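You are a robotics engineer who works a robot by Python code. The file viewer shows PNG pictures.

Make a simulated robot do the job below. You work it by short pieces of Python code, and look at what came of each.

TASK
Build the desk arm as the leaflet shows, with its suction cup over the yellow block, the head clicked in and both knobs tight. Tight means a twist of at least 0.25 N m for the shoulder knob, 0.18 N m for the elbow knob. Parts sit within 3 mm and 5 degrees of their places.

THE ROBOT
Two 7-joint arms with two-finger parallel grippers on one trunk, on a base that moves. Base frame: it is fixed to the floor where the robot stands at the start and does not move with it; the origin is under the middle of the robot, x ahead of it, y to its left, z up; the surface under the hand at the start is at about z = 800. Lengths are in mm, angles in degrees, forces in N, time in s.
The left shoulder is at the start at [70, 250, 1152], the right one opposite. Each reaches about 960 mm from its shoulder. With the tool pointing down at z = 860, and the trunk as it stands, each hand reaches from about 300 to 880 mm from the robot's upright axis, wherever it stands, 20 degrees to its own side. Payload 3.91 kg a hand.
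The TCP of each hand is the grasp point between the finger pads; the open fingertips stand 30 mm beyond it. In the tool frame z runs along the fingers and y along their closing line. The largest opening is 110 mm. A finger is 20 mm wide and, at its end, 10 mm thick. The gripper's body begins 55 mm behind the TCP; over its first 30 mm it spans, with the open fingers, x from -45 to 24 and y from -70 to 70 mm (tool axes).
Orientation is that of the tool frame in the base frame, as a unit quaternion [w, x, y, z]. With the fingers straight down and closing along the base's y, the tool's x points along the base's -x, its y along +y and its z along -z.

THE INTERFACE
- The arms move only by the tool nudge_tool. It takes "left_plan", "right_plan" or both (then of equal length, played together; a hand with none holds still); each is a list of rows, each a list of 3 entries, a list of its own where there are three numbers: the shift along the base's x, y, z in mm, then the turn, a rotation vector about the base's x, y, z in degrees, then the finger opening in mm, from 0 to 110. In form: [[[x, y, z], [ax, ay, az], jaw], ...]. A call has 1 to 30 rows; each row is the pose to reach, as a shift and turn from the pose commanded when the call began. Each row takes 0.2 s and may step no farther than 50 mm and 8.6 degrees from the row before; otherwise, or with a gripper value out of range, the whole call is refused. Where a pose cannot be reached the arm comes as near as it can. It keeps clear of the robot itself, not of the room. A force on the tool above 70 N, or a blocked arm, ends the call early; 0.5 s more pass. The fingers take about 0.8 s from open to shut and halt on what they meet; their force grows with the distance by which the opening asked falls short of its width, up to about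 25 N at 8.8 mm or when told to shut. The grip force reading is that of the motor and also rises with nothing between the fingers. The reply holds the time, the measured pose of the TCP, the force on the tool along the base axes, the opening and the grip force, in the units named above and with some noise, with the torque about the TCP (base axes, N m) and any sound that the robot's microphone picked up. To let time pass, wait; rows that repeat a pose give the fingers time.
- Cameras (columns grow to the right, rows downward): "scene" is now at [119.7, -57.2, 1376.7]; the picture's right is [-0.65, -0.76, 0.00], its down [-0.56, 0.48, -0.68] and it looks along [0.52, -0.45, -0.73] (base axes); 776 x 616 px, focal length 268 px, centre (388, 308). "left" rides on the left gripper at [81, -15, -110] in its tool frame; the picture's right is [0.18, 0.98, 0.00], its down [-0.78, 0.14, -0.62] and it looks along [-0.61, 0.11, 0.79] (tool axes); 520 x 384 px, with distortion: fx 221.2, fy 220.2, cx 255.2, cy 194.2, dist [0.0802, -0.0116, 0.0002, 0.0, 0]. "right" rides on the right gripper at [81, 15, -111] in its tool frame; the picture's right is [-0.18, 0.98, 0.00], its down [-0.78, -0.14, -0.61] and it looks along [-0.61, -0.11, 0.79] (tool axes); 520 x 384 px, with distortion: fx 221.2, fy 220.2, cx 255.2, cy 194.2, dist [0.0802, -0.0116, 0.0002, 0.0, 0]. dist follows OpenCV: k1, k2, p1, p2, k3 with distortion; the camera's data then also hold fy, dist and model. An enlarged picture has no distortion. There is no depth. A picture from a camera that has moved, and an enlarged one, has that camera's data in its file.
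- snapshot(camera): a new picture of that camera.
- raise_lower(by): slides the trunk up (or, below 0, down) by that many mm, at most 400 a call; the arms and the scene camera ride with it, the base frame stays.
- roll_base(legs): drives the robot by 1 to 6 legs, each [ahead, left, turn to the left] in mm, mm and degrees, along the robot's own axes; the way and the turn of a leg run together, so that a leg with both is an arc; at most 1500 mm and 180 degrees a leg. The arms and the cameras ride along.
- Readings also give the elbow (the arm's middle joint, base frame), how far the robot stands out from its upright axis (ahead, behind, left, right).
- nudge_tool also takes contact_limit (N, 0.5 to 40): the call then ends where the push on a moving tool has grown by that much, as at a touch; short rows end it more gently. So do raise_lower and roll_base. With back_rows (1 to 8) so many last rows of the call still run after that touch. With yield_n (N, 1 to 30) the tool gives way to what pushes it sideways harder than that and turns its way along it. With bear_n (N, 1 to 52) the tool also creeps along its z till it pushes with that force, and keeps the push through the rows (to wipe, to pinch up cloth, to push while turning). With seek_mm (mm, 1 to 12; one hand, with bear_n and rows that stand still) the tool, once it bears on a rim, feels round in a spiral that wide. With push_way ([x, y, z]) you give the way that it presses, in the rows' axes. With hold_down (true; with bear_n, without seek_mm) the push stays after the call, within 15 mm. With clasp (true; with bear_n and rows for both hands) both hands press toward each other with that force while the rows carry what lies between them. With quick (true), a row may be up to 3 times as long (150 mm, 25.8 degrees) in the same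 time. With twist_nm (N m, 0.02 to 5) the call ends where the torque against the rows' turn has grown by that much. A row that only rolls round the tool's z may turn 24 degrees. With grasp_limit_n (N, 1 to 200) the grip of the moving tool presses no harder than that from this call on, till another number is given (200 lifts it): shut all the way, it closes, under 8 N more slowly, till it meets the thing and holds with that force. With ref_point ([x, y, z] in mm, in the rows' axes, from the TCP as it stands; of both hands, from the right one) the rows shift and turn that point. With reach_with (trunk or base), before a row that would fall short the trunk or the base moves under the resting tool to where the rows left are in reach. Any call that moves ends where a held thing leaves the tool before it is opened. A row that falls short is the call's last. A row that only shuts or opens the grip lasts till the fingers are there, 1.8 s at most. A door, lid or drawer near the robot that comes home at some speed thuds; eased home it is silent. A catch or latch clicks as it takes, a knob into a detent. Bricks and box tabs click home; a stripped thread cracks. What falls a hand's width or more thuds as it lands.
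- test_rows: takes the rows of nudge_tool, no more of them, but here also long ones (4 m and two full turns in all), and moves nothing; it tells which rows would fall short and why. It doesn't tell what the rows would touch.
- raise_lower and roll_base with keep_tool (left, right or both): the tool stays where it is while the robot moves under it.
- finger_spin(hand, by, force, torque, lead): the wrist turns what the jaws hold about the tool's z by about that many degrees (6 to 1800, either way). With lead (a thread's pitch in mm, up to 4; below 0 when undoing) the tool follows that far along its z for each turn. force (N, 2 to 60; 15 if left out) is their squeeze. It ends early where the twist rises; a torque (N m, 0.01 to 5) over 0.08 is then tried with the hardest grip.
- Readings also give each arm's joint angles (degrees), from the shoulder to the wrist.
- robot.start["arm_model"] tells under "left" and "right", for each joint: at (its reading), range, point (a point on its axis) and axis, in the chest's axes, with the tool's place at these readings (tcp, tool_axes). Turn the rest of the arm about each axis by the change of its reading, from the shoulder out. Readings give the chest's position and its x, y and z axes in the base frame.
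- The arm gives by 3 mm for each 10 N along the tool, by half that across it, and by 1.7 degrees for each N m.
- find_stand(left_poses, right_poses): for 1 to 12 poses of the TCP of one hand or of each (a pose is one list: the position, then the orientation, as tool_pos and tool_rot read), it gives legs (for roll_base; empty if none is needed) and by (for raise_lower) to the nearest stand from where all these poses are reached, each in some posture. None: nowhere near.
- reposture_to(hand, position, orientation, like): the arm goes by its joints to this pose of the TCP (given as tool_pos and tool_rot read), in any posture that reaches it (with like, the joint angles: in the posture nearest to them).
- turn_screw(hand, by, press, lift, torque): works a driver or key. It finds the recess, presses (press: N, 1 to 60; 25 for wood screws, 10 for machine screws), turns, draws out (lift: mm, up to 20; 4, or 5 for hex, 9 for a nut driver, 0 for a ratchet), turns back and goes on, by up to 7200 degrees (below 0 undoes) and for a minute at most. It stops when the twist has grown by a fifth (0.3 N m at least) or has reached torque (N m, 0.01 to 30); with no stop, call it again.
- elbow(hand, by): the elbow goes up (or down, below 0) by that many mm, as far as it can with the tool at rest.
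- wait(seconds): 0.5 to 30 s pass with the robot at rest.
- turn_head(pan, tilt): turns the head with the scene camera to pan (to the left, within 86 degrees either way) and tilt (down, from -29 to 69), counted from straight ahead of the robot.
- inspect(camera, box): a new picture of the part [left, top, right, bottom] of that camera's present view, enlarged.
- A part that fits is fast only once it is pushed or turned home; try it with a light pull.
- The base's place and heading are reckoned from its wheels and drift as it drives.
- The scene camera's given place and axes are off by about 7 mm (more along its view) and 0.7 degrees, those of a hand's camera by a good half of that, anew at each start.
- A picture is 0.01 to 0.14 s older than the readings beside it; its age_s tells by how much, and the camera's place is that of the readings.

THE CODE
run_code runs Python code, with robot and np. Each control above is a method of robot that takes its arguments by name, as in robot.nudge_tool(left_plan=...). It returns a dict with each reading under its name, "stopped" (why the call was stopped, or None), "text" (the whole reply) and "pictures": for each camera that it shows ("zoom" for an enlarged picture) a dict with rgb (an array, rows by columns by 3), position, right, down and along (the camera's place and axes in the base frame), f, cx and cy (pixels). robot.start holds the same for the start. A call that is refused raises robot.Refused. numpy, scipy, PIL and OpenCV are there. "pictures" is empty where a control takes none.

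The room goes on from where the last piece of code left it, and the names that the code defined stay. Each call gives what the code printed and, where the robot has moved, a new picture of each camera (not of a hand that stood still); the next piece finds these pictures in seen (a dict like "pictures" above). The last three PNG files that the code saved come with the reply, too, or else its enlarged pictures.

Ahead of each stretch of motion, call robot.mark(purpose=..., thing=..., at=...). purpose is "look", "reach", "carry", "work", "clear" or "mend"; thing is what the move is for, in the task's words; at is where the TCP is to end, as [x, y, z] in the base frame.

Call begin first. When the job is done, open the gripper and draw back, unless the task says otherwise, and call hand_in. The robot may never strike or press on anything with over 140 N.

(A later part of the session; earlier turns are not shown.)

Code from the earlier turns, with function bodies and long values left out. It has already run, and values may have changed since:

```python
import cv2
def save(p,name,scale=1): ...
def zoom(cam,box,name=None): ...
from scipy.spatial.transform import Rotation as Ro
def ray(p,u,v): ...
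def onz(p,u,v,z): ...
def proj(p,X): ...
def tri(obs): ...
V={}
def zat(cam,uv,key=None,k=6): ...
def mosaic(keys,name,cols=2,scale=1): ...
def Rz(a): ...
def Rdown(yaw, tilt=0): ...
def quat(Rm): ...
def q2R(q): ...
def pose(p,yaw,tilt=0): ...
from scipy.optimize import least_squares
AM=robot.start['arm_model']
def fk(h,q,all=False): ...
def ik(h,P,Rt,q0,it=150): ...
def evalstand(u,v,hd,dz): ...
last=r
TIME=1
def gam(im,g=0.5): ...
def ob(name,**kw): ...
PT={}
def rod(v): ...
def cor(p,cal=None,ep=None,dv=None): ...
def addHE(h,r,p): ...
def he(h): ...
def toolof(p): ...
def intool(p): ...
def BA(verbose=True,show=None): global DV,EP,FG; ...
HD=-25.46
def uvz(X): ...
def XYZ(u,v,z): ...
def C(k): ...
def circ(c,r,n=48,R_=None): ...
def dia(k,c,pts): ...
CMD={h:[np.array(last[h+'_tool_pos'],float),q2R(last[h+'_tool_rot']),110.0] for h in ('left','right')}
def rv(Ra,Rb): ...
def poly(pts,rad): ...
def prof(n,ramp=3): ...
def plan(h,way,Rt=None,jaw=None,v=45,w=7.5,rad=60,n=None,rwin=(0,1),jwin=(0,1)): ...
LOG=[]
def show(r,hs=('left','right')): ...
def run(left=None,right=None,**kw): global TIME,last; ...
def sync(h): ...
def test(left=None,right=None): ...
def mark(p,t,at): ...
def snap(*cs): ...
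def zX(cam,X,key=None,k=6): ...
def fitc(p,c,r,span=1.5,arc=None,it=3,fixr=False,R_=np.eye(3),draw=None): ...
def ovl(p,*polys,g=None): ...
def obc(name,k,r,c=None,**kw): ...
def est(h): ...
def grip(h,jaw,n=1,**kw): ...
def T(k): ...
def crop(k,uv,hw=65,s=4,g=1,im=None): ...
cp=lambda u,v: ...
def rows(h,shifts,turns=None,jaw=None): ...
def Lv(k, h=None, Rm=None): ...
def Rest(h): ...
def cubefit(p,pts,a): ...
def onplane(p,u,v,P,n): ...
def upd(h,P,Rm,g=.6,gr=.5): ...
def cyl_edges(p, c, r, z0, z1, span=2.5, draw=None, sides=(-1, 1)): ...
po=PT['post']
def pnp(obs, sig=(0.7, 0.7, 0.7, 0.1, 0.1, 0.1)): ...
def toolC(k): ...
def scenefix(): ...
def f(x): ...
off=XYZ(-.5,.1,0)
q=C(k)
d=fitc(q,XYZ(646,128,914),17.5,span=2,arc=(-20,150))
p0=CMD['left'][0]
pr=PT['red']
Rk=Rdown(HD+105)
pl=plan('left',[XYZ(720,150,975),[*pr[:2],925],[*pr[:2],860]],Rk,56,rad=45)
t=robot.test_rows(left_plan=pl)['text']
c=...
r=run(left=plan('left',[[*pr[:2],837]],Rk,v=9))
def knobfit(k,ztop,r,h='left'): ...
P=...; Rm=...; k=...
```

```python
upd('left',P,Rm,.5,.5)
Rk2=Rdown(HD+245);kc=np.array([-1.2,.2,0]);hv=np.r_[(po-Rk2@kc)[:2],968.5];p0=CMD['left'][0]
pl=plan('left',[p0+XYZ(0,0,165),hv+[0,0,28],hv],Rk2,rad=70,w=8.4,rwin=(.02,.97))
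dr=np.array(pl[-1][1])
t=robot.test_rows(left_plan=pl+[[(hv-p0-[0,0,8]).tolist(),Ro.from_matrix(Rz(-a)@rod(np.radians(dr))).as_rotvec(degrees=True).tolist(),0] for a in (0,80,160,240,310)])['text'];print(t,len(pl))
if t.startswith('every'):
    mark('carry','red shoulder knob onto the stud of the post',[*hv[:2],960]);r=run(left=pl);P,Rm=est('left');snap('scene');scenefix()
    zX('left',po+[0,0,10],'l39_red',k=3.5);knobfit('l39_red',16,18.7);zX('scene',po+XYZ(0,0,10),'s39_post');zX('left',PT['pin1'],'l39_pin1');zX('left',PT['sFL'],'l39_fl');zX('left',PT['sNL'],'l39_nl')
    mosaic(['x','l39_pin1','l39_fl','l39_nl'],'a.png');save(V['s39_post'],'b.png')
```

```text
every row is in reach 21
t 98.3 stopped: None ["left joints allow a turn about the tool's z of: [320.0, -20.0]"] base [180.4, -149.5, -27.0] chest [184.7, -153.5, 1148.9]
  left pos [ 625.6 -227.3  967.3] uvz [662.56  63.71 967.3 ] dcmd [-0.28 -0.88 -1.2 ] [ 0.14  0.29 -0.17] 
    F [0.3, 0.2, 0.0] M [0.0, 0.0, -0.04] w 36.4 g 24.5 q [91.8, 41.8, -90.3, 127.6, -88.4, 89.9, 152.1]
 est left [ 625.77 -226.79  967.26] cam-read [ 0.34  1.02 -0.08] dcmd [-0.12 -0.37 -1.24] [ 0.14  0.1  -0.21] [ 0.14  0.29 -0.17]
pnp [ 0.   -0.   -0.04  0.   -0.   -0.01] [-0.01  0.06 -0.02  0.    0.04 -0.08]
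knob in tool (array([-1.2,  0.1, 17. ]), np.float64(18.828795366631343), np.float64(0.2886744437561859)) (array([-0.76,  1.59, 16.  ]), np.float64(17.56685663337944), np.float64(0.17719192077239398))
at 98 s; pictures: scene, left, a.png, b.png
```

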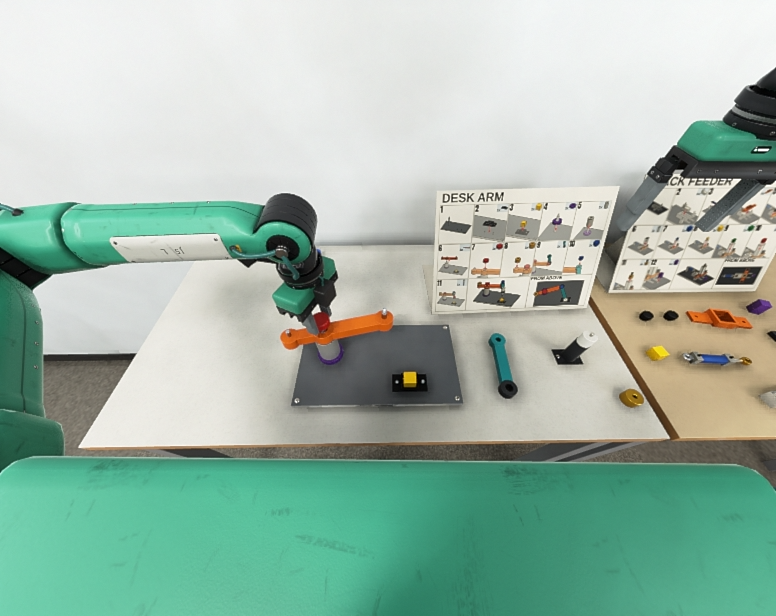

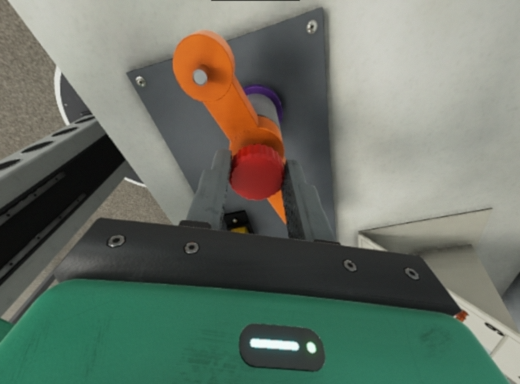

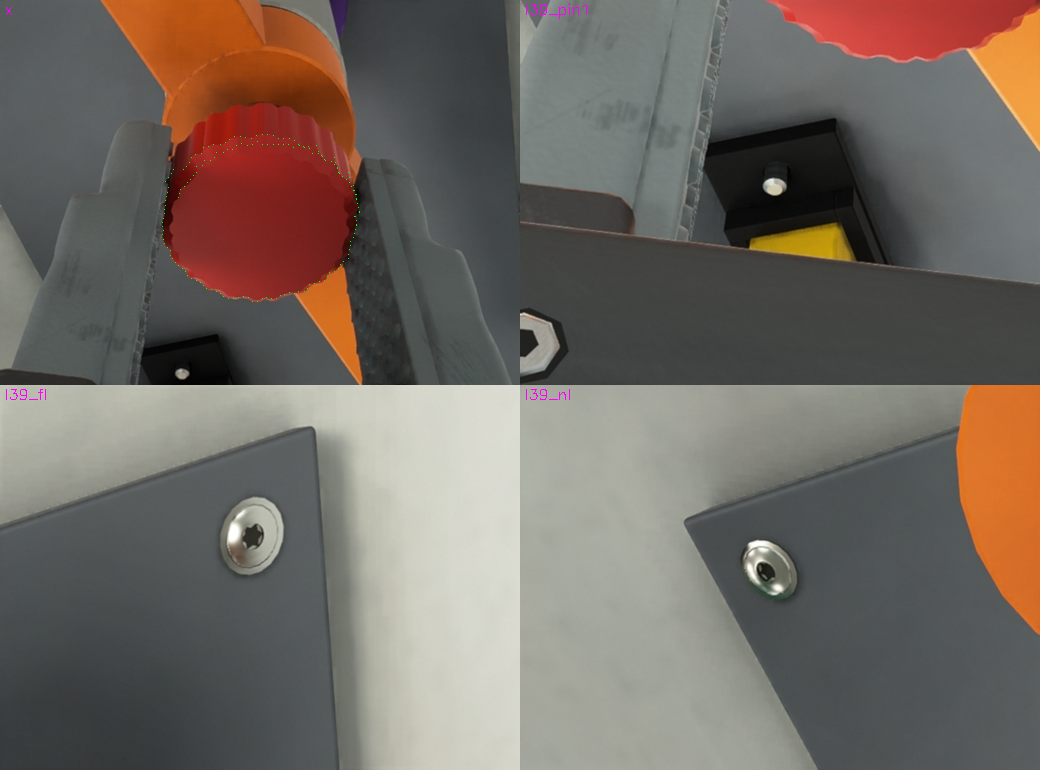

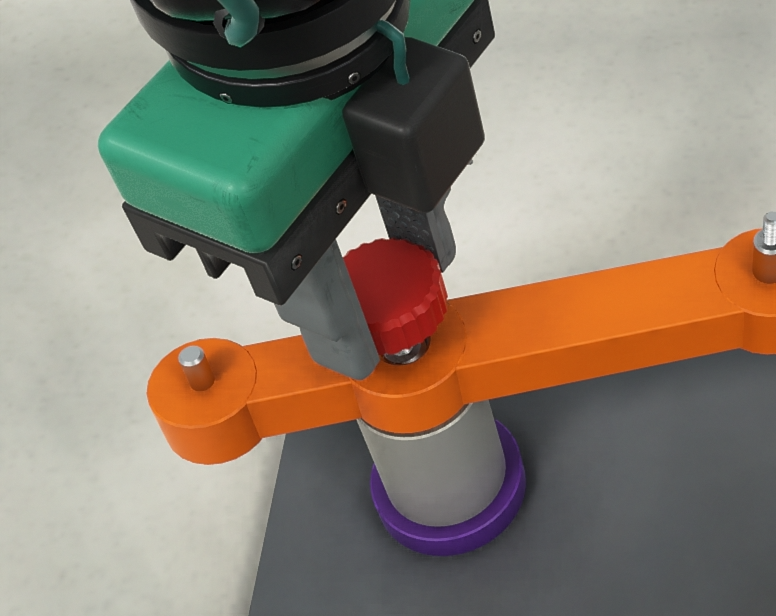

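```python
pnp([('l39_fl',PT['sFL'],(252.5,153)),('l39_nl',PT['sNL'],(246,187.5)),('l39_pin1',PT['pin1'],(254,187.5))]);Pt,Rt=toolC('l39_fl');print(uvz(Pt),rv(Rk2,Rt))
print('knob-post',uvz(Pt+Rt@[-1.2,.2,17]-po))
q=C('s39_post');im=q['rgb'].copy();c=fitc(q,np.r_[po[:2],Pt[2]-17],18.8,span=2,arc=(190,370),fixr=True,draw=im);print(uvz(c[0]-po),c[1:])
print(cyl_edges(q,po,18.9,939,948,draw=im,sides=(-1,)));print(tri([(q,*proj(q,c[0])),(C('l39_red'),*proj(T('l39_red'),[-1.2,.15,17]))])[0]-po)
save(crop('s39_post',(395,300),hw=100,s=4,im=im),'a.png')
```

```text
pnp [ 0.57 -0.26 -0.32 -0.2   0.16 -0.01] [-0.6  -1.32  1.83  0.35 -1.5   1.65]
[663.35  64.55 967.59] [-0.09  0.13 -0.11]
knob-post [ 0.88 -0.11 22.55]
[ 0.34 -0.42 22.55] (18.8, np.float64(0.2643628129047979))
(array([-0.31]), array([-0.39,  0.92]))
[ 0.51 -0.6  22.1 ]
at 98 s; pictures: a.png
```

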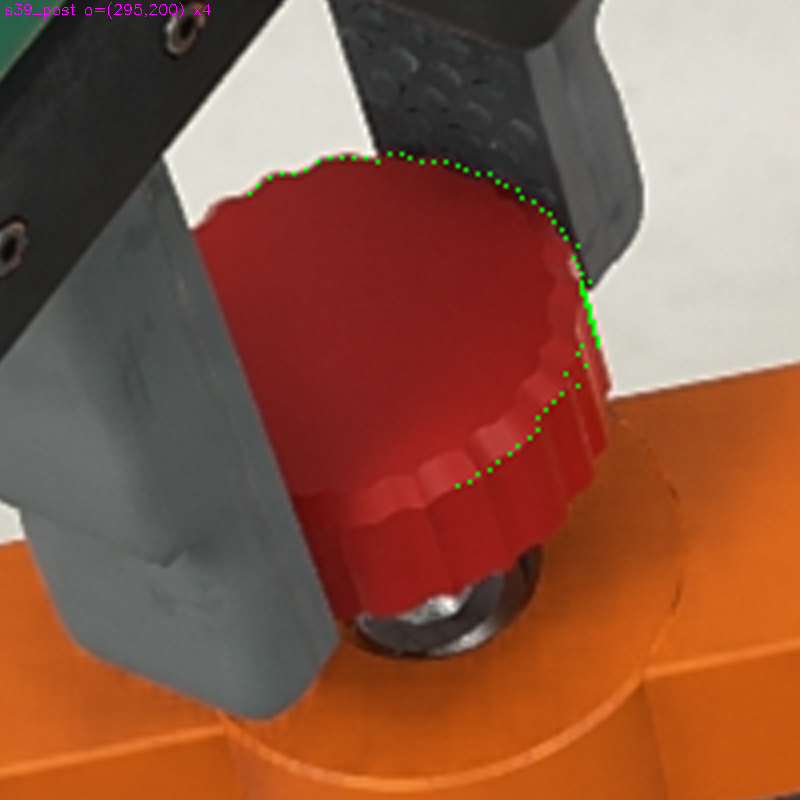

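```python
off=XYZ(-.5,.4,0);zs=[1,2.5,4,5.5,7,8.5,10,11.5,13,14.5,16]
r=run(left=rows('left',[off+[0,0,-z] for z in zs]),contact_limit=4);P,Rm=est('left');snap('scene');scenefix()
k=f'l{TIME}_red';zX('left',po+[0,0,10],k,k=3.5);knobfit(k,16,18.7);ks=f's{TIME}_post';zX('scene',po+XYZ(0,0,10),ks)
q=C(ks);im=q['rgb'].copy();c=fitc(q,np.r_[po[:2],P[2]-17.2],18.8,span=2,arc=(190,370),fixr=True,draw=im);print(uvz(c[0]-po),c[1:])
save(V['x'],'a.png');save(crop(ks,(395,320),hw=100,s=4,im=im),'b.png')
```

```text
t 101.0 stopped: stopped in row 11 (left hand): the force on the tool changed by as much as was asked; the commanded pose now lies on the row's line, as far along as the tool got ["left joints allow a turn about the tool's z of: [320.0, -20.0]", "stopped in row 11 (left hand): the force on the tool changed by as much as was asked; the commanded pose now lies on the row's line, as far along as the tool got"] base [180.4, -149.5, -27.0] chest [183.9, -155.4, 1150.5]
  left pos [ 626.1 -227.4  957.1] uvz [663.05  63.83 957.1 ] dcmd [ 0.49 -1.55  4.6 ] [ 0.14  0.29 -0.17] 
    F [0.8, 1.6, -1.3] M [0.05, -0.04, 0.0] w 36.4 g 24.9 q [91.0, 41.8, -91.7, 127.7, -90.1, 88.8, 152.1]
 est left [ 626.4  -226.84  956.37] cam-read [ 0.6   1.13 -1.46] dcmd [ 0.3   0.56 -0.73] [-0.09 -0.26 -0.02] [0. 0. 0.]
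pnp [-0.03  0.02 -0.11  0.   -0.   -0.01] [-0.03  0.11 -0.09  0.06  0.13 -0.19]
knob in tool (array([-1.1 ,  0.21, 17.  ]), np.float64(18.8391526452888), np.float64(0.2427267161890292)) (array([-1.  ,  0.15, 16.  ]), np.float64(18.973226473221537), np.float64(0.11996748451226935))
[-0.03  0.12 11.13] (18.8, np.float64(0.2875180641769006))
at 101 s; pictures: scene, left, a.png, b.png
```

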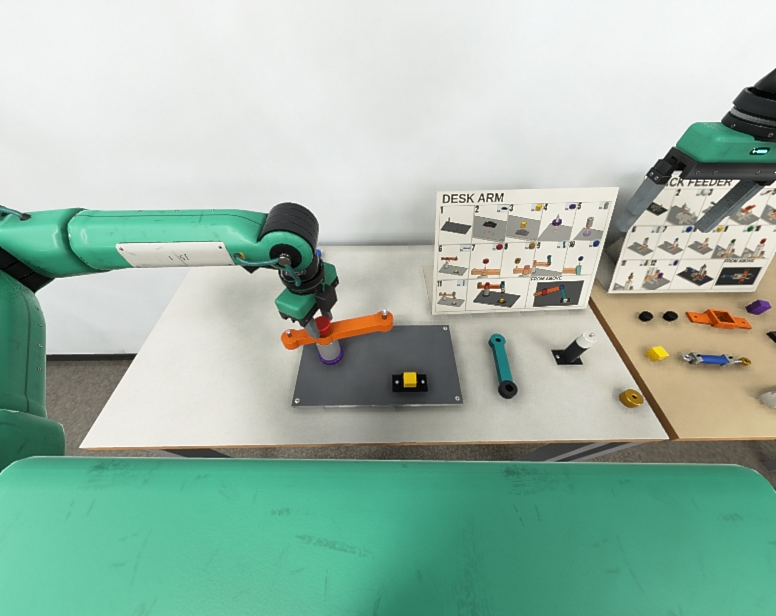

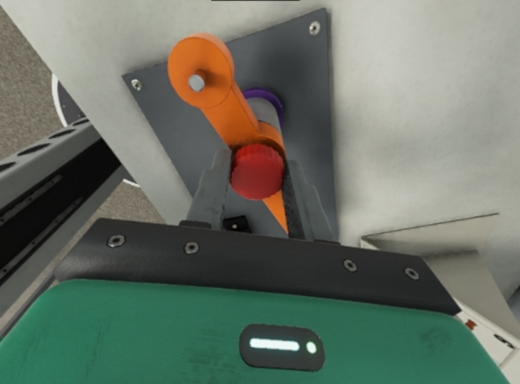

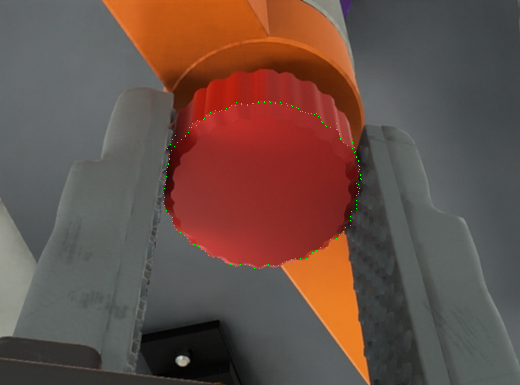

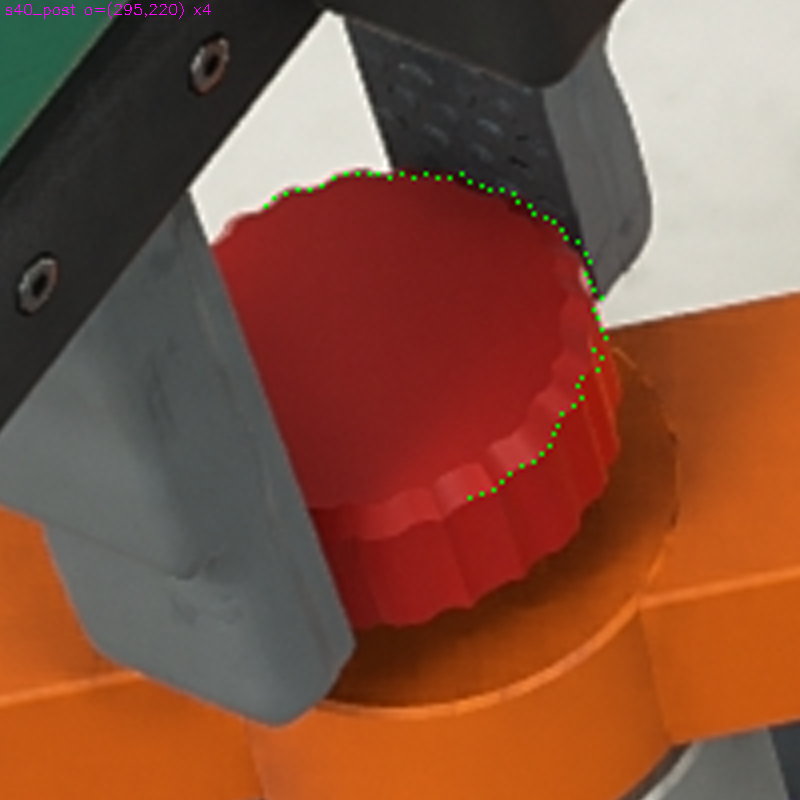

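```python
def stroke(h,deg,ecc=(0,0),pitch=0,step=22,jaw=None,extra=(0,0,0),ramp=2):
    n=1
    while np.diff(np.r_[0,prof(n,ramp)]).max()*abs(deg)>step:n+=1
    e=CMD[h][1]@np.r_[ecc,0];f=prof(n,ramp)
    return rows(h,[e-Rz(-deg*a)@e+[0,0,-pitch*deg*a/360]+np.array(extra)*min(1,a*3) for a in f],[[0,0,-deg*a] for a in f],jaw)
CMD['left'][0]=P
mark('work','red shoulder knob',P-[0,0,6])
try: r=run(left=stroke('left',310,(-1.35,.15)),bear_n=4,twist_nm=.2)
except robot.Refused as e: print('refused',e)
def lookknob(h,ax,rk,zr):
    P,Rm=est(h);snap('scene');scenefix()
    k=f'{h[0]}{TIME}_k';zX(h,np.r_[ax[:2],P[2]-zr],k,k=3.5);p=T(k);im=p['rgb'].copy();c=fitc(p,[0,0,zr],rk,span=2.5,draw=im);print('in tool',c);save(im,'a.png')
    ks=f's{TIME}_post';zX('scene',po+XYZ(8,-38,-5),ks);q=C(ks);im=q['rgb'].copy()
    c=fitc(q,XYZ(694,-62.5,914),20,span=3,arc=(200,380),draw=im);d=fitc(q,XYZ(646,128,914),17.9,span=3,arc=(-20,150),draw=im);print('elbow',uvz(c[0]),c[1:],'tail',uvz(d[0]),d[1:],'ang',np.degrees(np.arctan2(uvz(c[0]-d[0])[0],-uvz(c[0]-d[0])[1])));save(im,'b.png');return P,Rm
P,Rm=lookknob('left',po,18.8,17)
```

```text
t 104.9 stopped: None ["left joints allow a turn about the tool's z of: [10.0, -330.0]"] base [180.4, -149.5, -27.0] chest [183.4, -155.3, 1150.6]
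  left pos [ 624.9 -225.4  956.2] uvz [661.11  65.12 956.2 ] dcmd [-0.42  1.06 -0.17] [ 0.14 -0.13 -0.18] 
    F [-0.3, 2.8, 4.0] M [0.07, -0.11, 0.04] w 36.4 g 24.9 q [86.7, 41.9, -87.3, 127.9, -91.7, 91.8, -158.2]
 est left [ 625.1  -225.5   955.73] cam-read [ 0.4  -0.21 -0.95] dcmd [ 0.2  -0.1  -0.47] [-0.06 -0.13 -0.1 ] [0. 0. 0.]
pnp [-0.02  0.01 -0.07  0.01 -0.   -0.01] [ 0.05  0.02 -0.01  0.23 -0.05 -0.29]
in tool (array([-0.86,  0.24, 17.  ]), np.float64(18.58442606820375), np.float64(0.2716285484687244))
elbow [691.99 -62.03 914.  ] (np.float64(20.008931902818066), np.float64(0.09989236704102034)) tail [648.91 129.77 914.  ] (np.float64(17.65725938945539), np.float64(0.0690979756416148)) ang 12.661155852601752
at 105 s; pictures: scene, left, a.png, b.png
```

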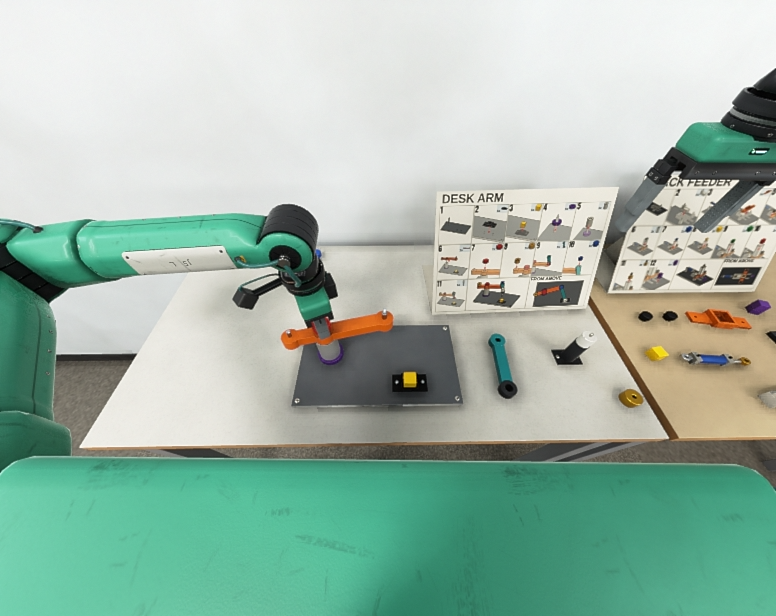

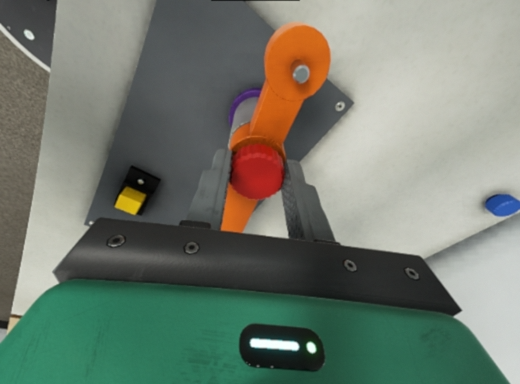

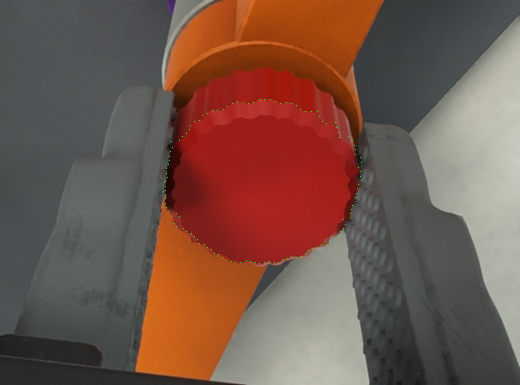

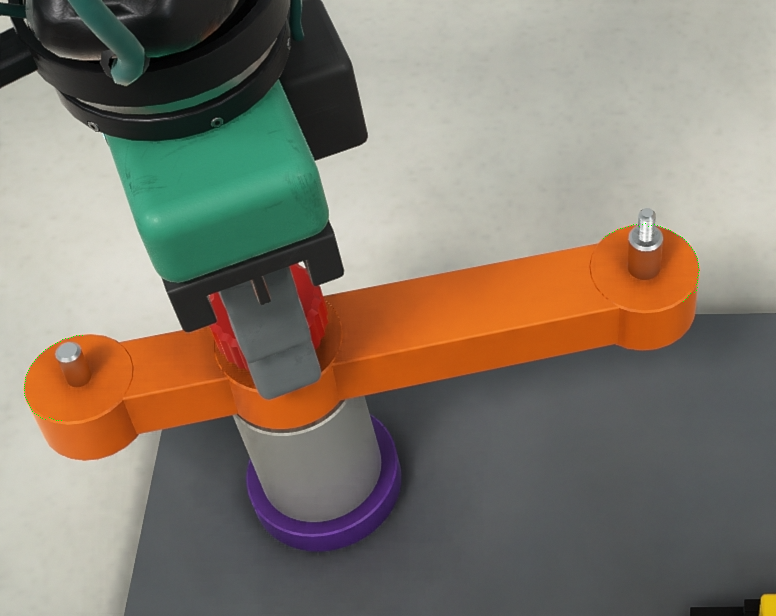

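```python
cen=CMD['left'][1]@[-1.1,.2,0]+[0,.3,1.2]
pl=rows('left',[[0,0,1.2]],jaw=46)+stroke('left',-310,jaw=46,step=23.5)
for row in pl[1:]:row[0]=cen.round(3).tolist()
r=run(left=pl);P,Rm=lookknob('left',po,18.8,17)
```

```text
t 108.5 stopped: None ["left joints allow a turn about the tool's z of: [320.0, -20.0]"] base [180.4, -149.5, -27.0] chest [183.7, -155.8, 1150.6]
  left pos [ 625.4 -228.7  956.7] uvz [662.98  62.36 956.7 ] dcmd [ 0.32 -2.5  -0.7 ] [-0.02 -0.07  0.54] 
    F [0.3, 0.0, -1.5] M [-0.02, 0.01, -0.01] w 46.5 g 0.0 q [83.7, 41.4, -83.8, 127.8, -92.5, 94.5, 152.5]
 est left [ 624.53 -228.47  955.96] cam-read [-1.75  0.46 -1.48] dcmd [-0.56 -2.27 -1.44] [-0.07  0.01  0.45] [-0.02 -0.07  0.54]
pnp [-0.04  0.03 -0.06 -0.   -0.01 -0.  ] [-0.01  0.05 -0.07  0.06  0.08 -0.12]
in tool (array([ 1.63,  0.06, 17.  ]), np.float64(18.676301117917966), np.float64(0.2644089635474458))
elbow [692.01 -62.05 914.  ] (np.float64(19.969509192345484), np.float64(0.09282559090488363)) tail [649.2  130.37 914.  ] (np.float64(17.05349946207185), np.float64(0.09343542294875284)) ang 12.542798743126708
at 108 s; pictures: scene, left, a.png, b.png
```

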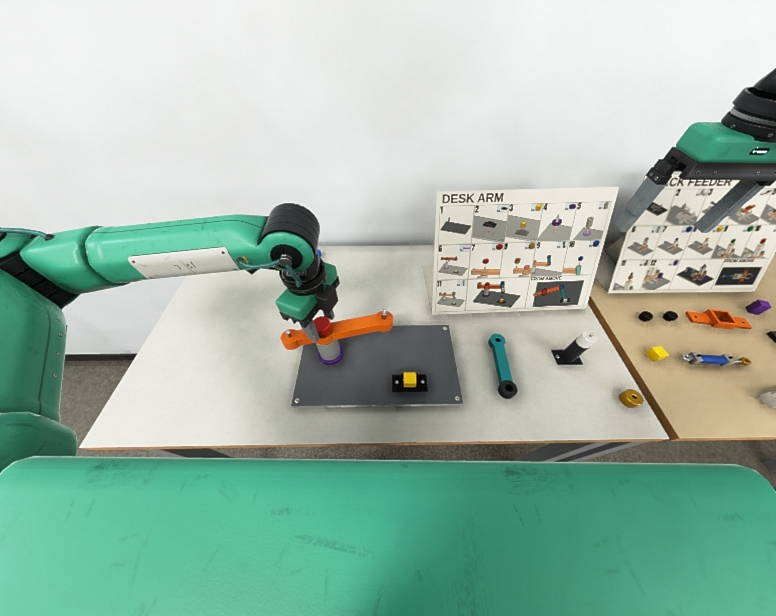

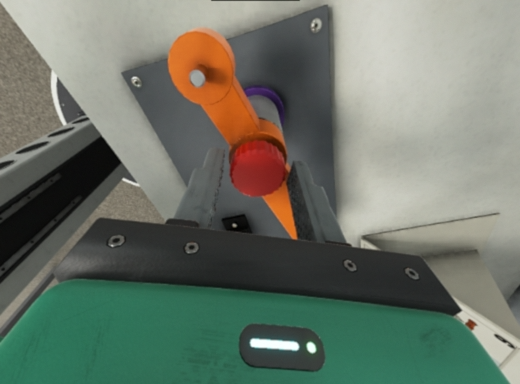

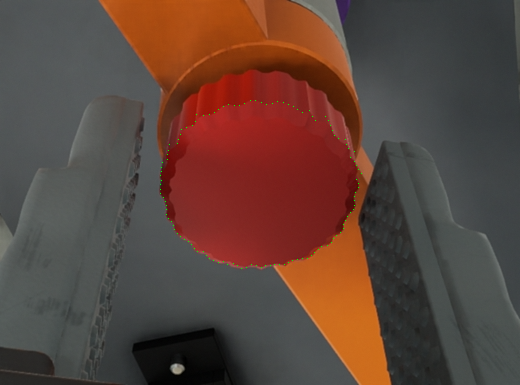

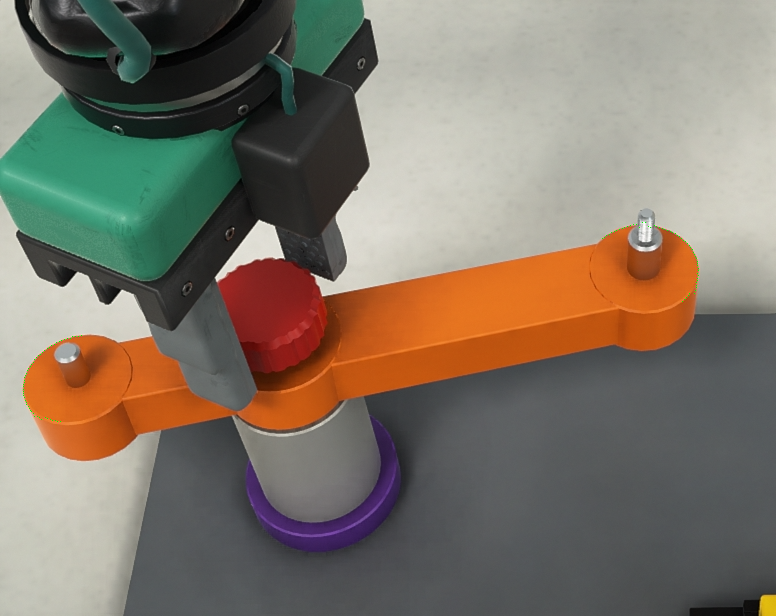

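```python
def spin(h,**kw):
    global last,TIME
    r=robot.finger_spin(hand=h,**kw);last=r;TIME+=1;show(r,[h]);sync(h);CMD[h][2]=r[h+'_width'];return r
r=run(left=rows('left',[CMD['left'][1]@[1.0,.1,0]],jaw=33))
r=spin('left',by=1080,lead=1.25,force=15)
P,Rm=lookknob('left',po,18.8,17)
```

```text
t 109.2 stopped: None ["left joints allow a turn about the tool's z of: [320.0, -20.0]"] base [180.3, -149.5, -27.0] chest [183.1, -154.5, 1150.5]
  left pos [ 625.7 -228.8  956.3] uvz [663.29  62.4  956.3 ] dcmd [-0.22 -3.15 -1.1 ] [0.01 0.19 0.54] 
    F [-4.3, -1.7, 0.2] M [0.01, -0.02, 0.01] w 37.3 g 12.2 q [83.6, 41.5, -83.8, 127.6, -92.4, 94.5, 152.2]
t 144.9 stopped: it turns too hard, or the strokes slip, at about 0.40 N m ['fingers rolled: 796.0', 'strokes: 7', 'stopped: it turns too hard, or the strokes slip, at about 0.40 N m'] base [180.4, -149.4, -27.0] chest [183.6, -153.9, 1151.4]
  left pos [ 624.8 -226.1  952.4] uvz [661.32  64.45 952.4 ] dcmd [-1.12 -0.45 -5.  ] [  -0.98    0.59 -136.  ] 
    F [0.4, 0.6, 1.1] M [-0.03, -0.03, -0.01] w 57.1 g 0.1 q [70.1, 39.3, -69.2, 127.4, -97.2, 105.2, 14.4]
 est left [ 625.58 -226.5   952.18] cam-read [ 1.56 -0.8  -0.44] dcmd [ 0.78 -0.4  -0.22] [-0.04 -0.03 -0.12] [0. 0. 0.]
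pnp [-0.02 -0.02 -0.11  0.01 -0.   -0.01] [-0.02  0.04  0.01  0.12  0.01 -0.2 ]
in tool (array([ 0.52,  0.14, 17.  ]), np.float64(18.691637618435017), np.float64(0.25829026904389707))
elbow [695.26 -61.76 914.  ] (np.float64(19.948695000896976), np.float64(0.07525161091699495)) tail [646.09 128.31 914.  ] (np.float64(18.029684653864162), np.float64(0.07000885311212457)) ang 14.505003961331077
at 145 s; pictures: scene, left, a.png, b.png
```

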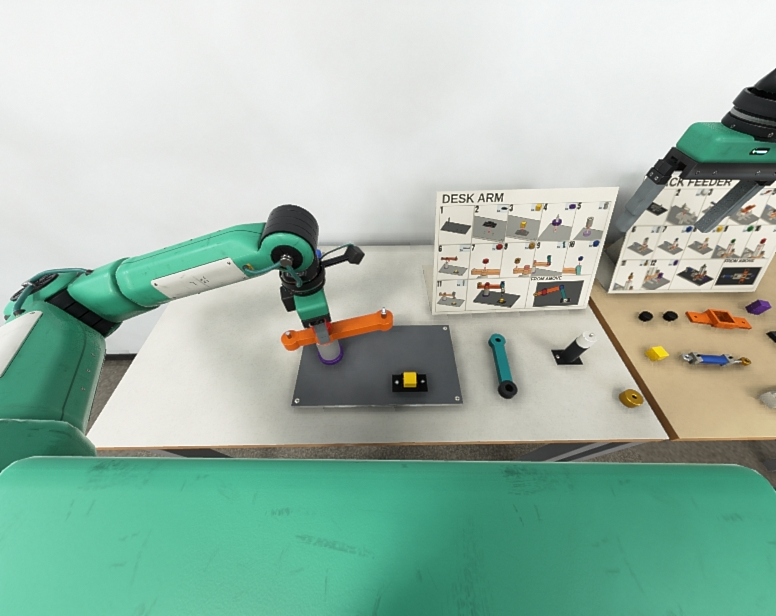

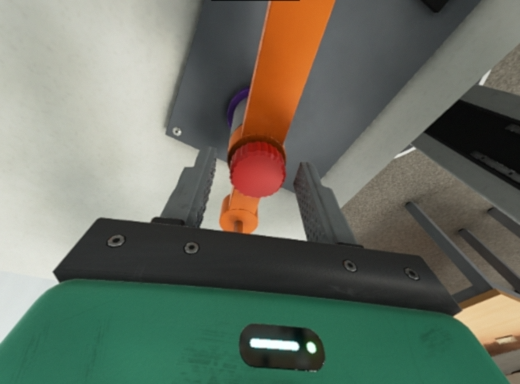

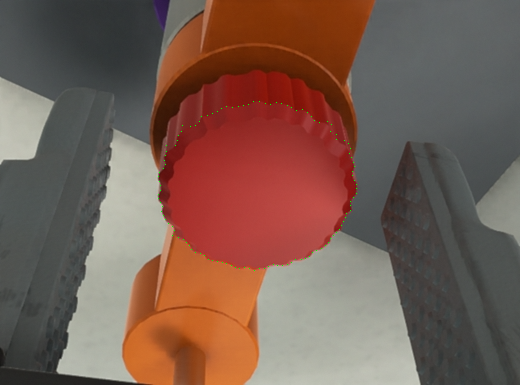

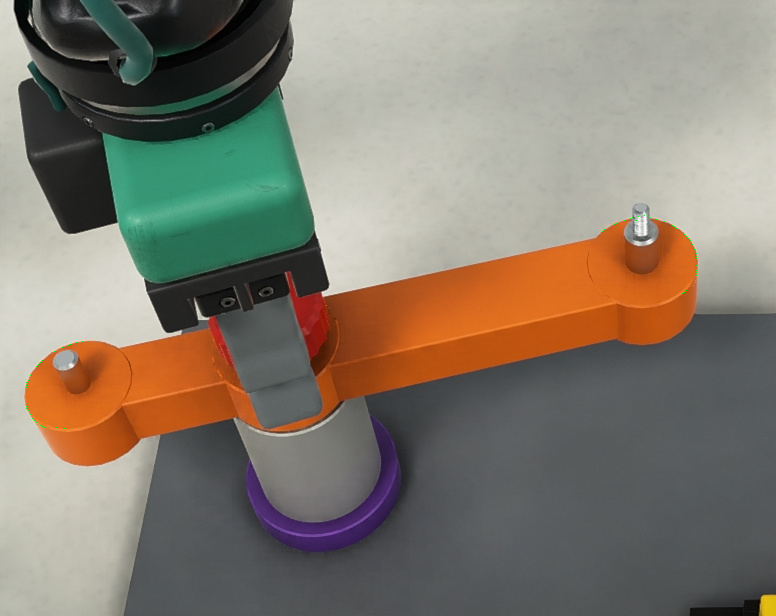

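```python
k0=f'l{TIME}_k'
grip('left',0,2)
n=10;r=run(left=rows('left',[[0,0,0]]*(n+2),[[0,0,-.3*min(i+1,n)] for i in range(n+2)]),twist_nm=.38)
P,Rm=lookknob('left',po,18.8,17)
```

```text
t 145.9 stopped: None ["left joints allow a turn about the tool's z of: [180.0, -160.0]"] base [180.4, -149.5, -27.0] chest [183.6, -154.1, 1151.3]
  left pos [ 625.7 -227.1  951.8] uvz [662.56  63.93 951.8 ] dcmd [ 0.9 -1.  -0.6] [0.   0.   0.08] 
    F [-1.0, -1.5, 0.4] M [0.02, -0.13, -0.1] w 37.0 g 24.7 q [70.0, 39.2, -69.3, 127.4, -97.2, 105.2, 14.5]
t 147.3 stopped: stopped in row 5 (left hand): the torque grew by the amount asked; the commanded pose is now the measured one ["left joints allow a turn about the tool's z of: [180.0, -160.0]", 'stopped in row 5 (left hand): the torque grew by the amount asked; the commanded pose is now the measured one'] base [180.4, -149.5, -27.0] chest [183.6, -154.0, 1151.1]
  left pos [ 625.7 -227.1  951.8] uvz [662.56  63.93 951.8 ] dcmd [ 0.9 -1.  -0.6] [0.09 0.07 2.59] 
    F [1.0, -0.3, 0.1] M [-0.14, 0.08, 0.11] w 37.1 g 24.8 q [75.6, 40.5, -75.4, 127.4, -95.1, 100.6, 14.7]
 est left [ 625.68 -227.14  951.44] cam-read [-0.03 -0.07 -0.72] dcmd [-0.02 -0.04 -0.36] [ 0.03 -0.05  0.07] [0. 0. 0.]
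pnp [-0.02  0.02 -0.05  0.   -0.   -0.01] [ 0.02  0.05 -0.04  0.11  0.   -0.17]
in tool (array([-0.32,  0.2 , 17.  ]), np.float64(18.87387202470237), np.float64(0.26268365435767116))
elbow [695.29 -61.79 914.  ] (np.float64(19.89924540012854), np.float64(0.07406359736154577)) tail [646.04 128.32 914.  ] (np.float64(18.013859152432154), np.float64(0.07848384855208224)) ang 14.524482187552826
at 147 s; pictures: scene, left, a.png, b.png
```

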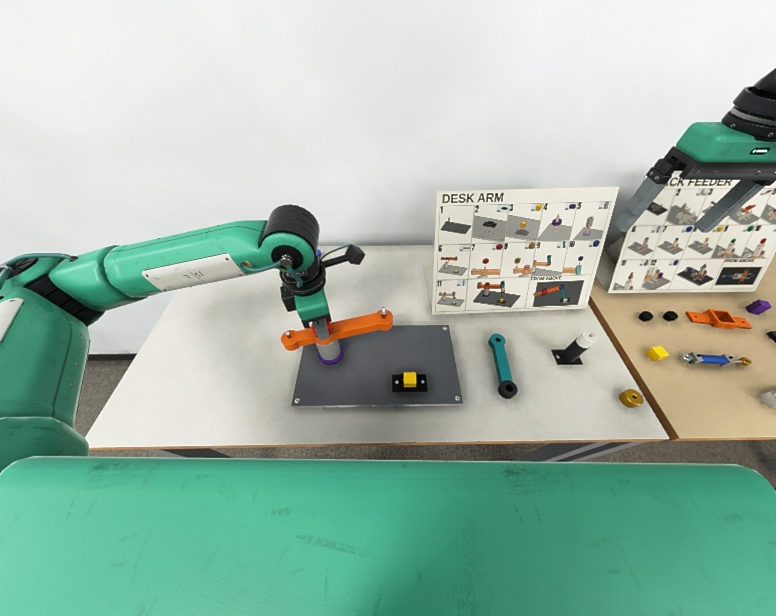

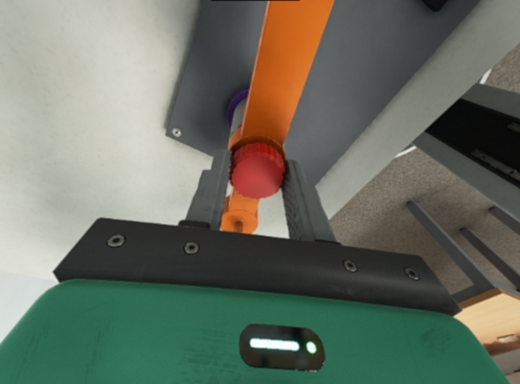

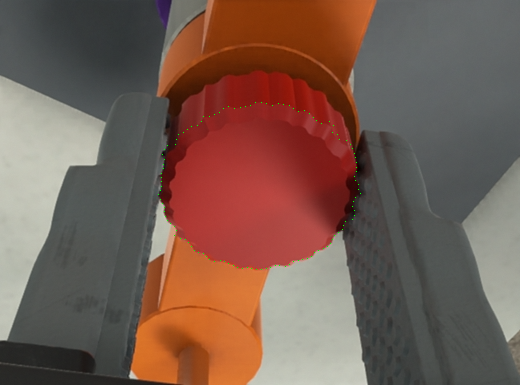

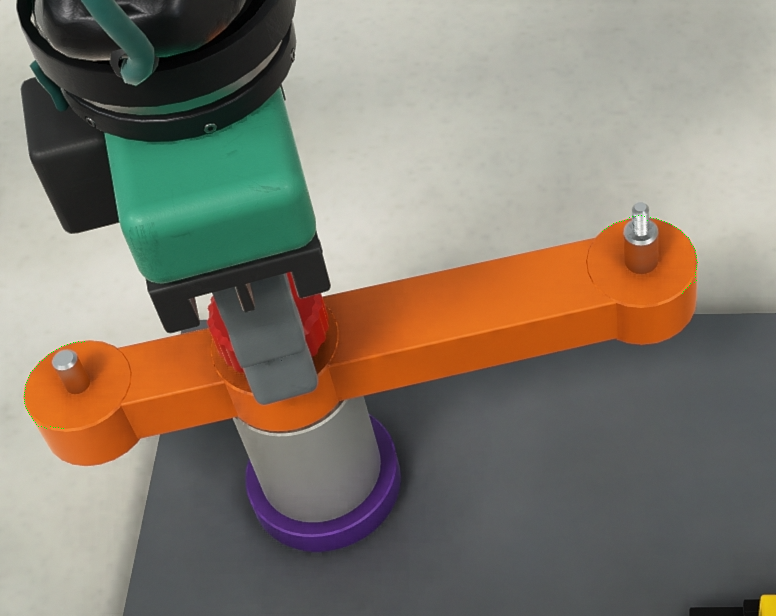

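```python
for t,c,rr in LOG:
    if t in (22,24,11,28): print(t,rr['stands out'],(np.array(rr['left_tool_pos'][:2])-[180.4,-149.5])@Rz(-27)[:2,0])
CMD['right'][0]=np.array(last['right_tool_pos']);CMD['right'][1]=q2R(last['right_tool_rot']);print(uvz(CMD['right'][0]),last['right_joint angles'])
def longrows(h,ps): return [[(np.array(p)-CMD[h][0]).tolist(),rv(CMD[h][1],R_).tolist(),60] for p,R_ in ps]
pb=PT['brass'];Rb=Rdown(HD);Rb2=Rdown(HD+85);LW=XYZ(900,230,965)
rp=[([*pb[:2],960],Rb),([*pb[:2],836],Rb),(XYZ(560,-570,1000),Rb),(XYZ(625,-300,1010),Rdown(HD+30)),(XYZ(646,128,1005),Rb2),(XYZ(646,128,950),Rb2),(XYZ(646,128,1005),Rb2),(XYZ(692,-337,960),Rdown(HD-4)),(XYZ(692,-337,835),Rdown(HD-4)),(XYZ(692,-337,960),Rdown(HD-4)),(XYZ(695,-62,1000),Rdown(HD+27))]
lp=[(LW,Rdown(HD+90))]*len(rp)
test(left=longrows('left',lp),right=longrows('right',rp))
zX('scene',pb,'s46_brass');save(V['s46_brass'],'a.png');print(proj(C('s46_brass'),pb))
```

```text
11 [821.0, 290.0, 445.0, 660.0] 793.4484371227221
22 [821.0, 290.0, 372.0, 661.0] 765.9825973503654
24 [823.0, 290.0, 368.0, 661.0] 766.0445388423191
28 [726.0, 290.0, 509.0, 660.0] 668.8987805309652
[ 696.47 -480.68 1163.  ] [-12.5, 125.4, 21.8, 109.2, 124.6, -84.3, 28.4]
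right hand would fall short: row 5, 6, 7, 8, 11 (row 5: joint 1, 2 at its end (1 is at the shoulder); short by 290.0 mm and 37.0 degrees; another posture of the arm reaches the last pose; with reach_with the robot looks for a place from which the rows are in reach)
[388.79 308.1 ]
at 147 s; pictures: scene, a.png
```

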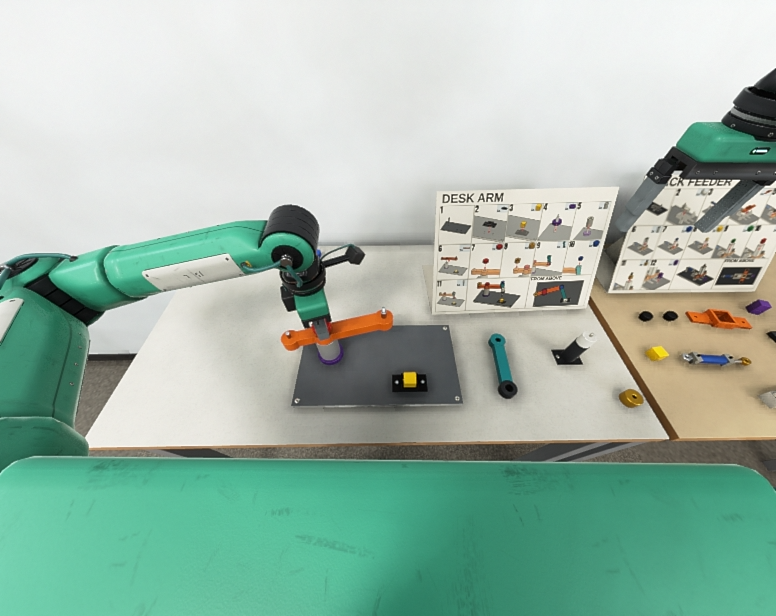

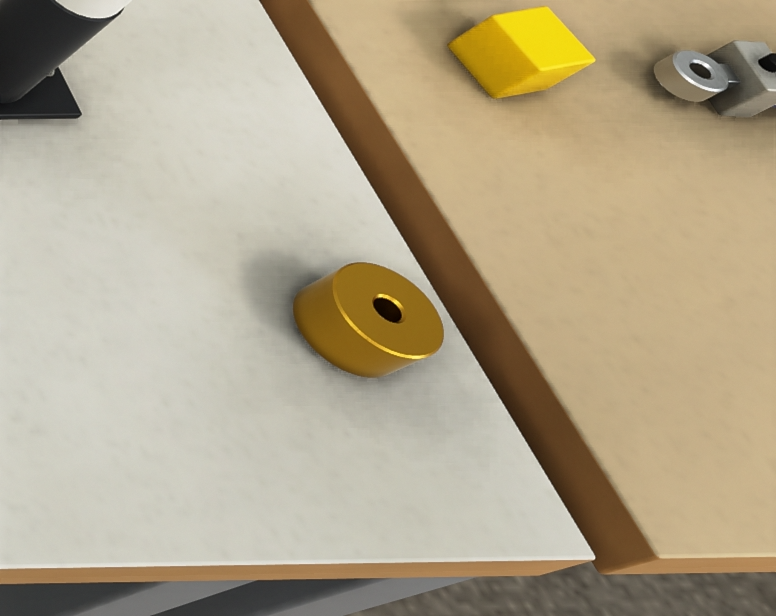

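```python
Cc=np.array(last['chest position']);Rc=np.array(last['chest axes']).T;q0=np.array(last['right_joint angles'])
def ik2(h,P,Rt,seed):
    rg=np.array(AM[h]['range'])
    def f(q):
        p,r=fk(h,q);return np.r_[p-Rc.T@(P-Cc),300*cv2.Rodrigues(Rc.T@Rt@r.T)[0].ravel(),.02*(q-seed)]
    return least_squares(f,np.clip(seed,rg[:,0]+1,rg[:,1]-1),bounds=(rg[:,0],rg[:,1])).x
for z in (980,930):
  for seed in ([85,85,-90,130,90,-90,30],[50,85,-55,130,90,-90,30],[110,85,-110,130,90,-90,30]):
    q=ik2('right',np.r_[pb[:2],z],Rb,np.array(seed,float));print(z,q.round())
    for a in np.linspace(0,1,7):
        p,r_,pts,_=fk('right',q0+a*(q-q0),True);print('   ',uvz(Cc+Rc@p).round(),uvz(Rc@r_[:,2]),'elbow',uvz(Cc+Rc@pts[3]).round())
```

```text
980 [ 89. 105. -86. 127.  92. -92.  21.]
    [ 691. -481. 1165.] [ 0.  0. -1.] elbow [ 354. -633. 1380.]
    [ 646. -553. 1159.] [ 0.02 -0.06 -1.  ] elbow [ 288. -649. 1366.]
    [ 600. -602. 1134.] [ 0.02 -0.07 -1.  ] elbow [ 234. -662. 1334.]
    [ 565. -626. 1096.] [ 0.01 -0.05 -1.  ] elbow [ 197. -674. 1289.]
    [ 546. -628. 1052.] [ 0.   -0.02 -1.  ] elbow [ 180. -684. 1240.]
    [ 542. -612. 1011.] [-0.  0. -1.] elbow [ 181. -693. 1193.]
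    [ 550. -586.  980.] [ 0. -0. -1.] elbow [ 197. -699. 1155.]
980 [ 56. 108. -60. 127.  97. -82.  20.]
    [ 691. -481. 1165.] [ 0.  0. -1.] elbow [ 354. -633. 1380.]
    [ 660. -534. 1149.] [ 0.01 -0.05 -1.  ] elbow [ 308. -646. 1369.]
    [ 627. -573. 1124.] [ 0.01 -0.07 -1.  ] elbow [ 269. -658. 1349.]
    [ 598. -598. 1091.] [ 0.01 -0.06 -1.  ] elbow [ 237. -669. 1321.]
    [ 574. -607. 1054.] [ 0.   -0.05 -1.  ] elbow [ 215. -678. 1289.]
    [ 558. -602. 1016.] [ 0.   -0.02 -1.  ] elbow [ 202. -686. 1255.]
    [ 550. -586.  980.] [ 0. -0. -1.] elbow [ 199. -693. 1222.]
980 [ 111.  106. -104.  127.   89.  -99.   21.]
    [ 691. -481. 1165.] [ 0.  0. -1.] elbow [ 354. -633. 1380.]
    [ 636. -565. 1166.] [ 0.02 -0.07 -1.  ] elbow [ 274. -648. 1365.]
    [ 580. -620. 1141.] [ 0.02 -0.08 -1.  ] elbow [ 210. -662. 1325.]
    [ 541. -644. 1096.] [ 0.01 -0.04 -1.  ] elbow [ 171. -674. 1268.]
    [ 526. -640. 1047.] [ 0. -0. -1.] elbow [ 159. -684. 1206.]
    [ 532. -617. 1005.] [-0.    0.02 -1.  ] elbow [ 171. -692. 1152.]
    [ 550. -586.  980.] [ 0. -0. -1.] elbow [ 201. -698. 1114.]
930 [ 84. 105. -91. 127.  87. -84.  21.]
    [ 691. -481. 1165.] [ 0.  0. -1.] elbow [ 354. -633. 1380.]
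    [ 649. -556. 1149.] [ 0.02 -0.06 -1.  ] elbow [ 291. -649. 1365.]
    [ 606. -609. 1116.] [ 0.02 -0.08 -1.  ] elbow [ 239. -663. 1334.]
    [ 571. -634. 1070.] [ 0.01 -0.06 -1.  ] elbow [ 203. -675. 1291.]
    [ 550. -635. 1017.] [ 0.   -0.04 -1.  ] elbow [ 186. -685. 1243.]
    [ 545. -617.  969.] [-0.   -0.01 -1.  ] elbow [ 185. -693. 1198.]
    [ 550. -586.  930.] [ 0. -0. -1.] elbow [ 199. -700. 1160.]
930 [ 51. 107. -65. 127.  91. -74.  21.]
    [ 691. -481. 1165.] [ 0.  0. -1.] elbow [ 354. -633. 1380.]
    [ 663. -538. 1139.] [ 0.02 -0.05 -1.  ] elbow [ 311. -647. 1367.]
    [ 632. -580. 1105.] [ 0.02 -0.07 -1.  ] elbow [ 274. -660. 1346.]
    [ 603. -606. 1064.] [ 0.01 -0.07 -1.  ] elbow [ 245. -671. 1318.]
    [ 578. -614. 1018.] [ 0.   -0.05 -1.  ] elbow [ 224. -681. 1286.]
    [ 561. -607.  972.] [-0.   -0.03 -1.  ] elbow [ 213. -689. 1253.]
    [ 550. -586.  930.] [ 0. -0. -1.] elbow [ 211. -696. 1221.]
930 [ 106.  106. -108.  127.   85.  -90.   21.]
    [ 691. -481. 1165.] [ 0.  0. -1.] elbow [ 354. -633. 1380.]
    [ 640. -568. 1157.] [ 0.03 -0.08 -1.  ] elbow [ 277. -649. 1365.]
    [ 586. -627. 1124.] [ 0.02 -0.09 -1.  ] elbow [ 216. -662. 1327.]
    [ 547. -652. 1072.] [ 0.01 -0.06 -1.  ] elbow [ 177. -674. 1273.]
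    [ 531. -648. 1015.] [ 0.   -0.02 -1.  ] elbow [ 162. -684. 1214.]
    [ 534. -622.  965.] [-0.    0.01 -1.  ] elbow [ 171. -692. 1161.]
    [ 550. -586.  930.] [ 0. -0. -1.] elbow [ 196. -698. 1121.]
at 147 s; pictures: none, as the robot has not moved
```

```python
CMD['left'][0]=P;p0=P;LW=XYZ(900,225,965)
mark('clear','red shoulder knob',LW)
CMD['left'][2]=52
pl=rows('left',[[0,0,0]])+plan('left',[p0+[0,0,60],LW],Rdown(HD+90),rad=35,rwin=(.2,1))
r=run(left=pl);upd('left',*est('left'),.5,.5)
def repost(h,P,Rt,like):
    global last,TIME
    r=robot.reposture_to(hand=h,position=[float(x) for x in P],orientation=quat(Rt),like=[float(x) for x in like]);last=r;TIME+=1
    CMD[h][0]=np.array(P,float);CMD[h][1]=Rt;show(r,[h]);return r
if not r['stopped']:
    mark('reach','brass counterweight',[*pb[:2],835])
    r=repost('right',[*pb[:2],925],Rb,[84,105,-91,127,87,-84,21]);est('right');snap('scene');scenefix()
    zX('right',pb,'r48_brass',k=5);zX('right',PT['head']-[0,0,25],'r48_head',k=3);zX('right',PT['tealB'],'r48_tB',k=5);zX('scene',po+XYZ(8,-38,-5),'s48_post')
    mosaic(['r48_brass','r48_head','r48_tB'],'a.png');save(V['s48_post'],'b.png')
```

```text
t 150.9 stopped: None ["left joints allow a turn about the tool's z of: [120.0, -220.0]"] base [180.4, -149.5, -27.0] chest [184.3, -153.9, 1151.9]
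  left pos [ 910.6 -182.4  965.2] uvz [900.58 226.76 965.2 ] dcmd [1.28 1.34 0.2 ] [-0.22  0.13 -0.12] 
    F [-0.2, -1.3, 0.5] M [-0.01, -0.01, 0.01] w 52.1 g 0.0 q [81.5, 45.0, -76.0, 85.3, -96.6, 97.1, -49.6]
 est left [ 910.47 -182.72  964.91] cam-read [-0.27 -0.64 -0.59] dcmd [ 1.15  1.02 -0.09] [-0.2   0.25 -0.09] [-0.22  0.13 -0.12]
t 155.8 stopped: None [] base [180.4, -149.5, -27.0] chest [182.8, -154.1, 1154.0]
  right pos [ 243.6 -764.9  924.6] uvz [ 548.76 -585.9   924.6 ] dcmd [-0.79  0.54 -0.4 ] [ 0.    0.   -0.19] 
    F [0.3, -0.4, 0.2] M [0.01, 0.03, -0.03] w 110.1 g 0.1 q [81.3, 105.4, -89.7, 127.8, 86.7, -82.0, 21.4]
 est right [ 243.54 -766.2   925.25] cam-read [-0.11 -2.59  1.3 ] dcmd [-0.85 -0.76  0.25] [-0.13  0.04 -0.25] [ 0.    0.   -0.19]
pnp [-0.01 -0.02 -0.    0.    0.    0.01] [-0.02 -0.01 -0.04 -0.01  0.07  0.02]
at 156 s; pictures: scene, right, left, a.png, b.png
```

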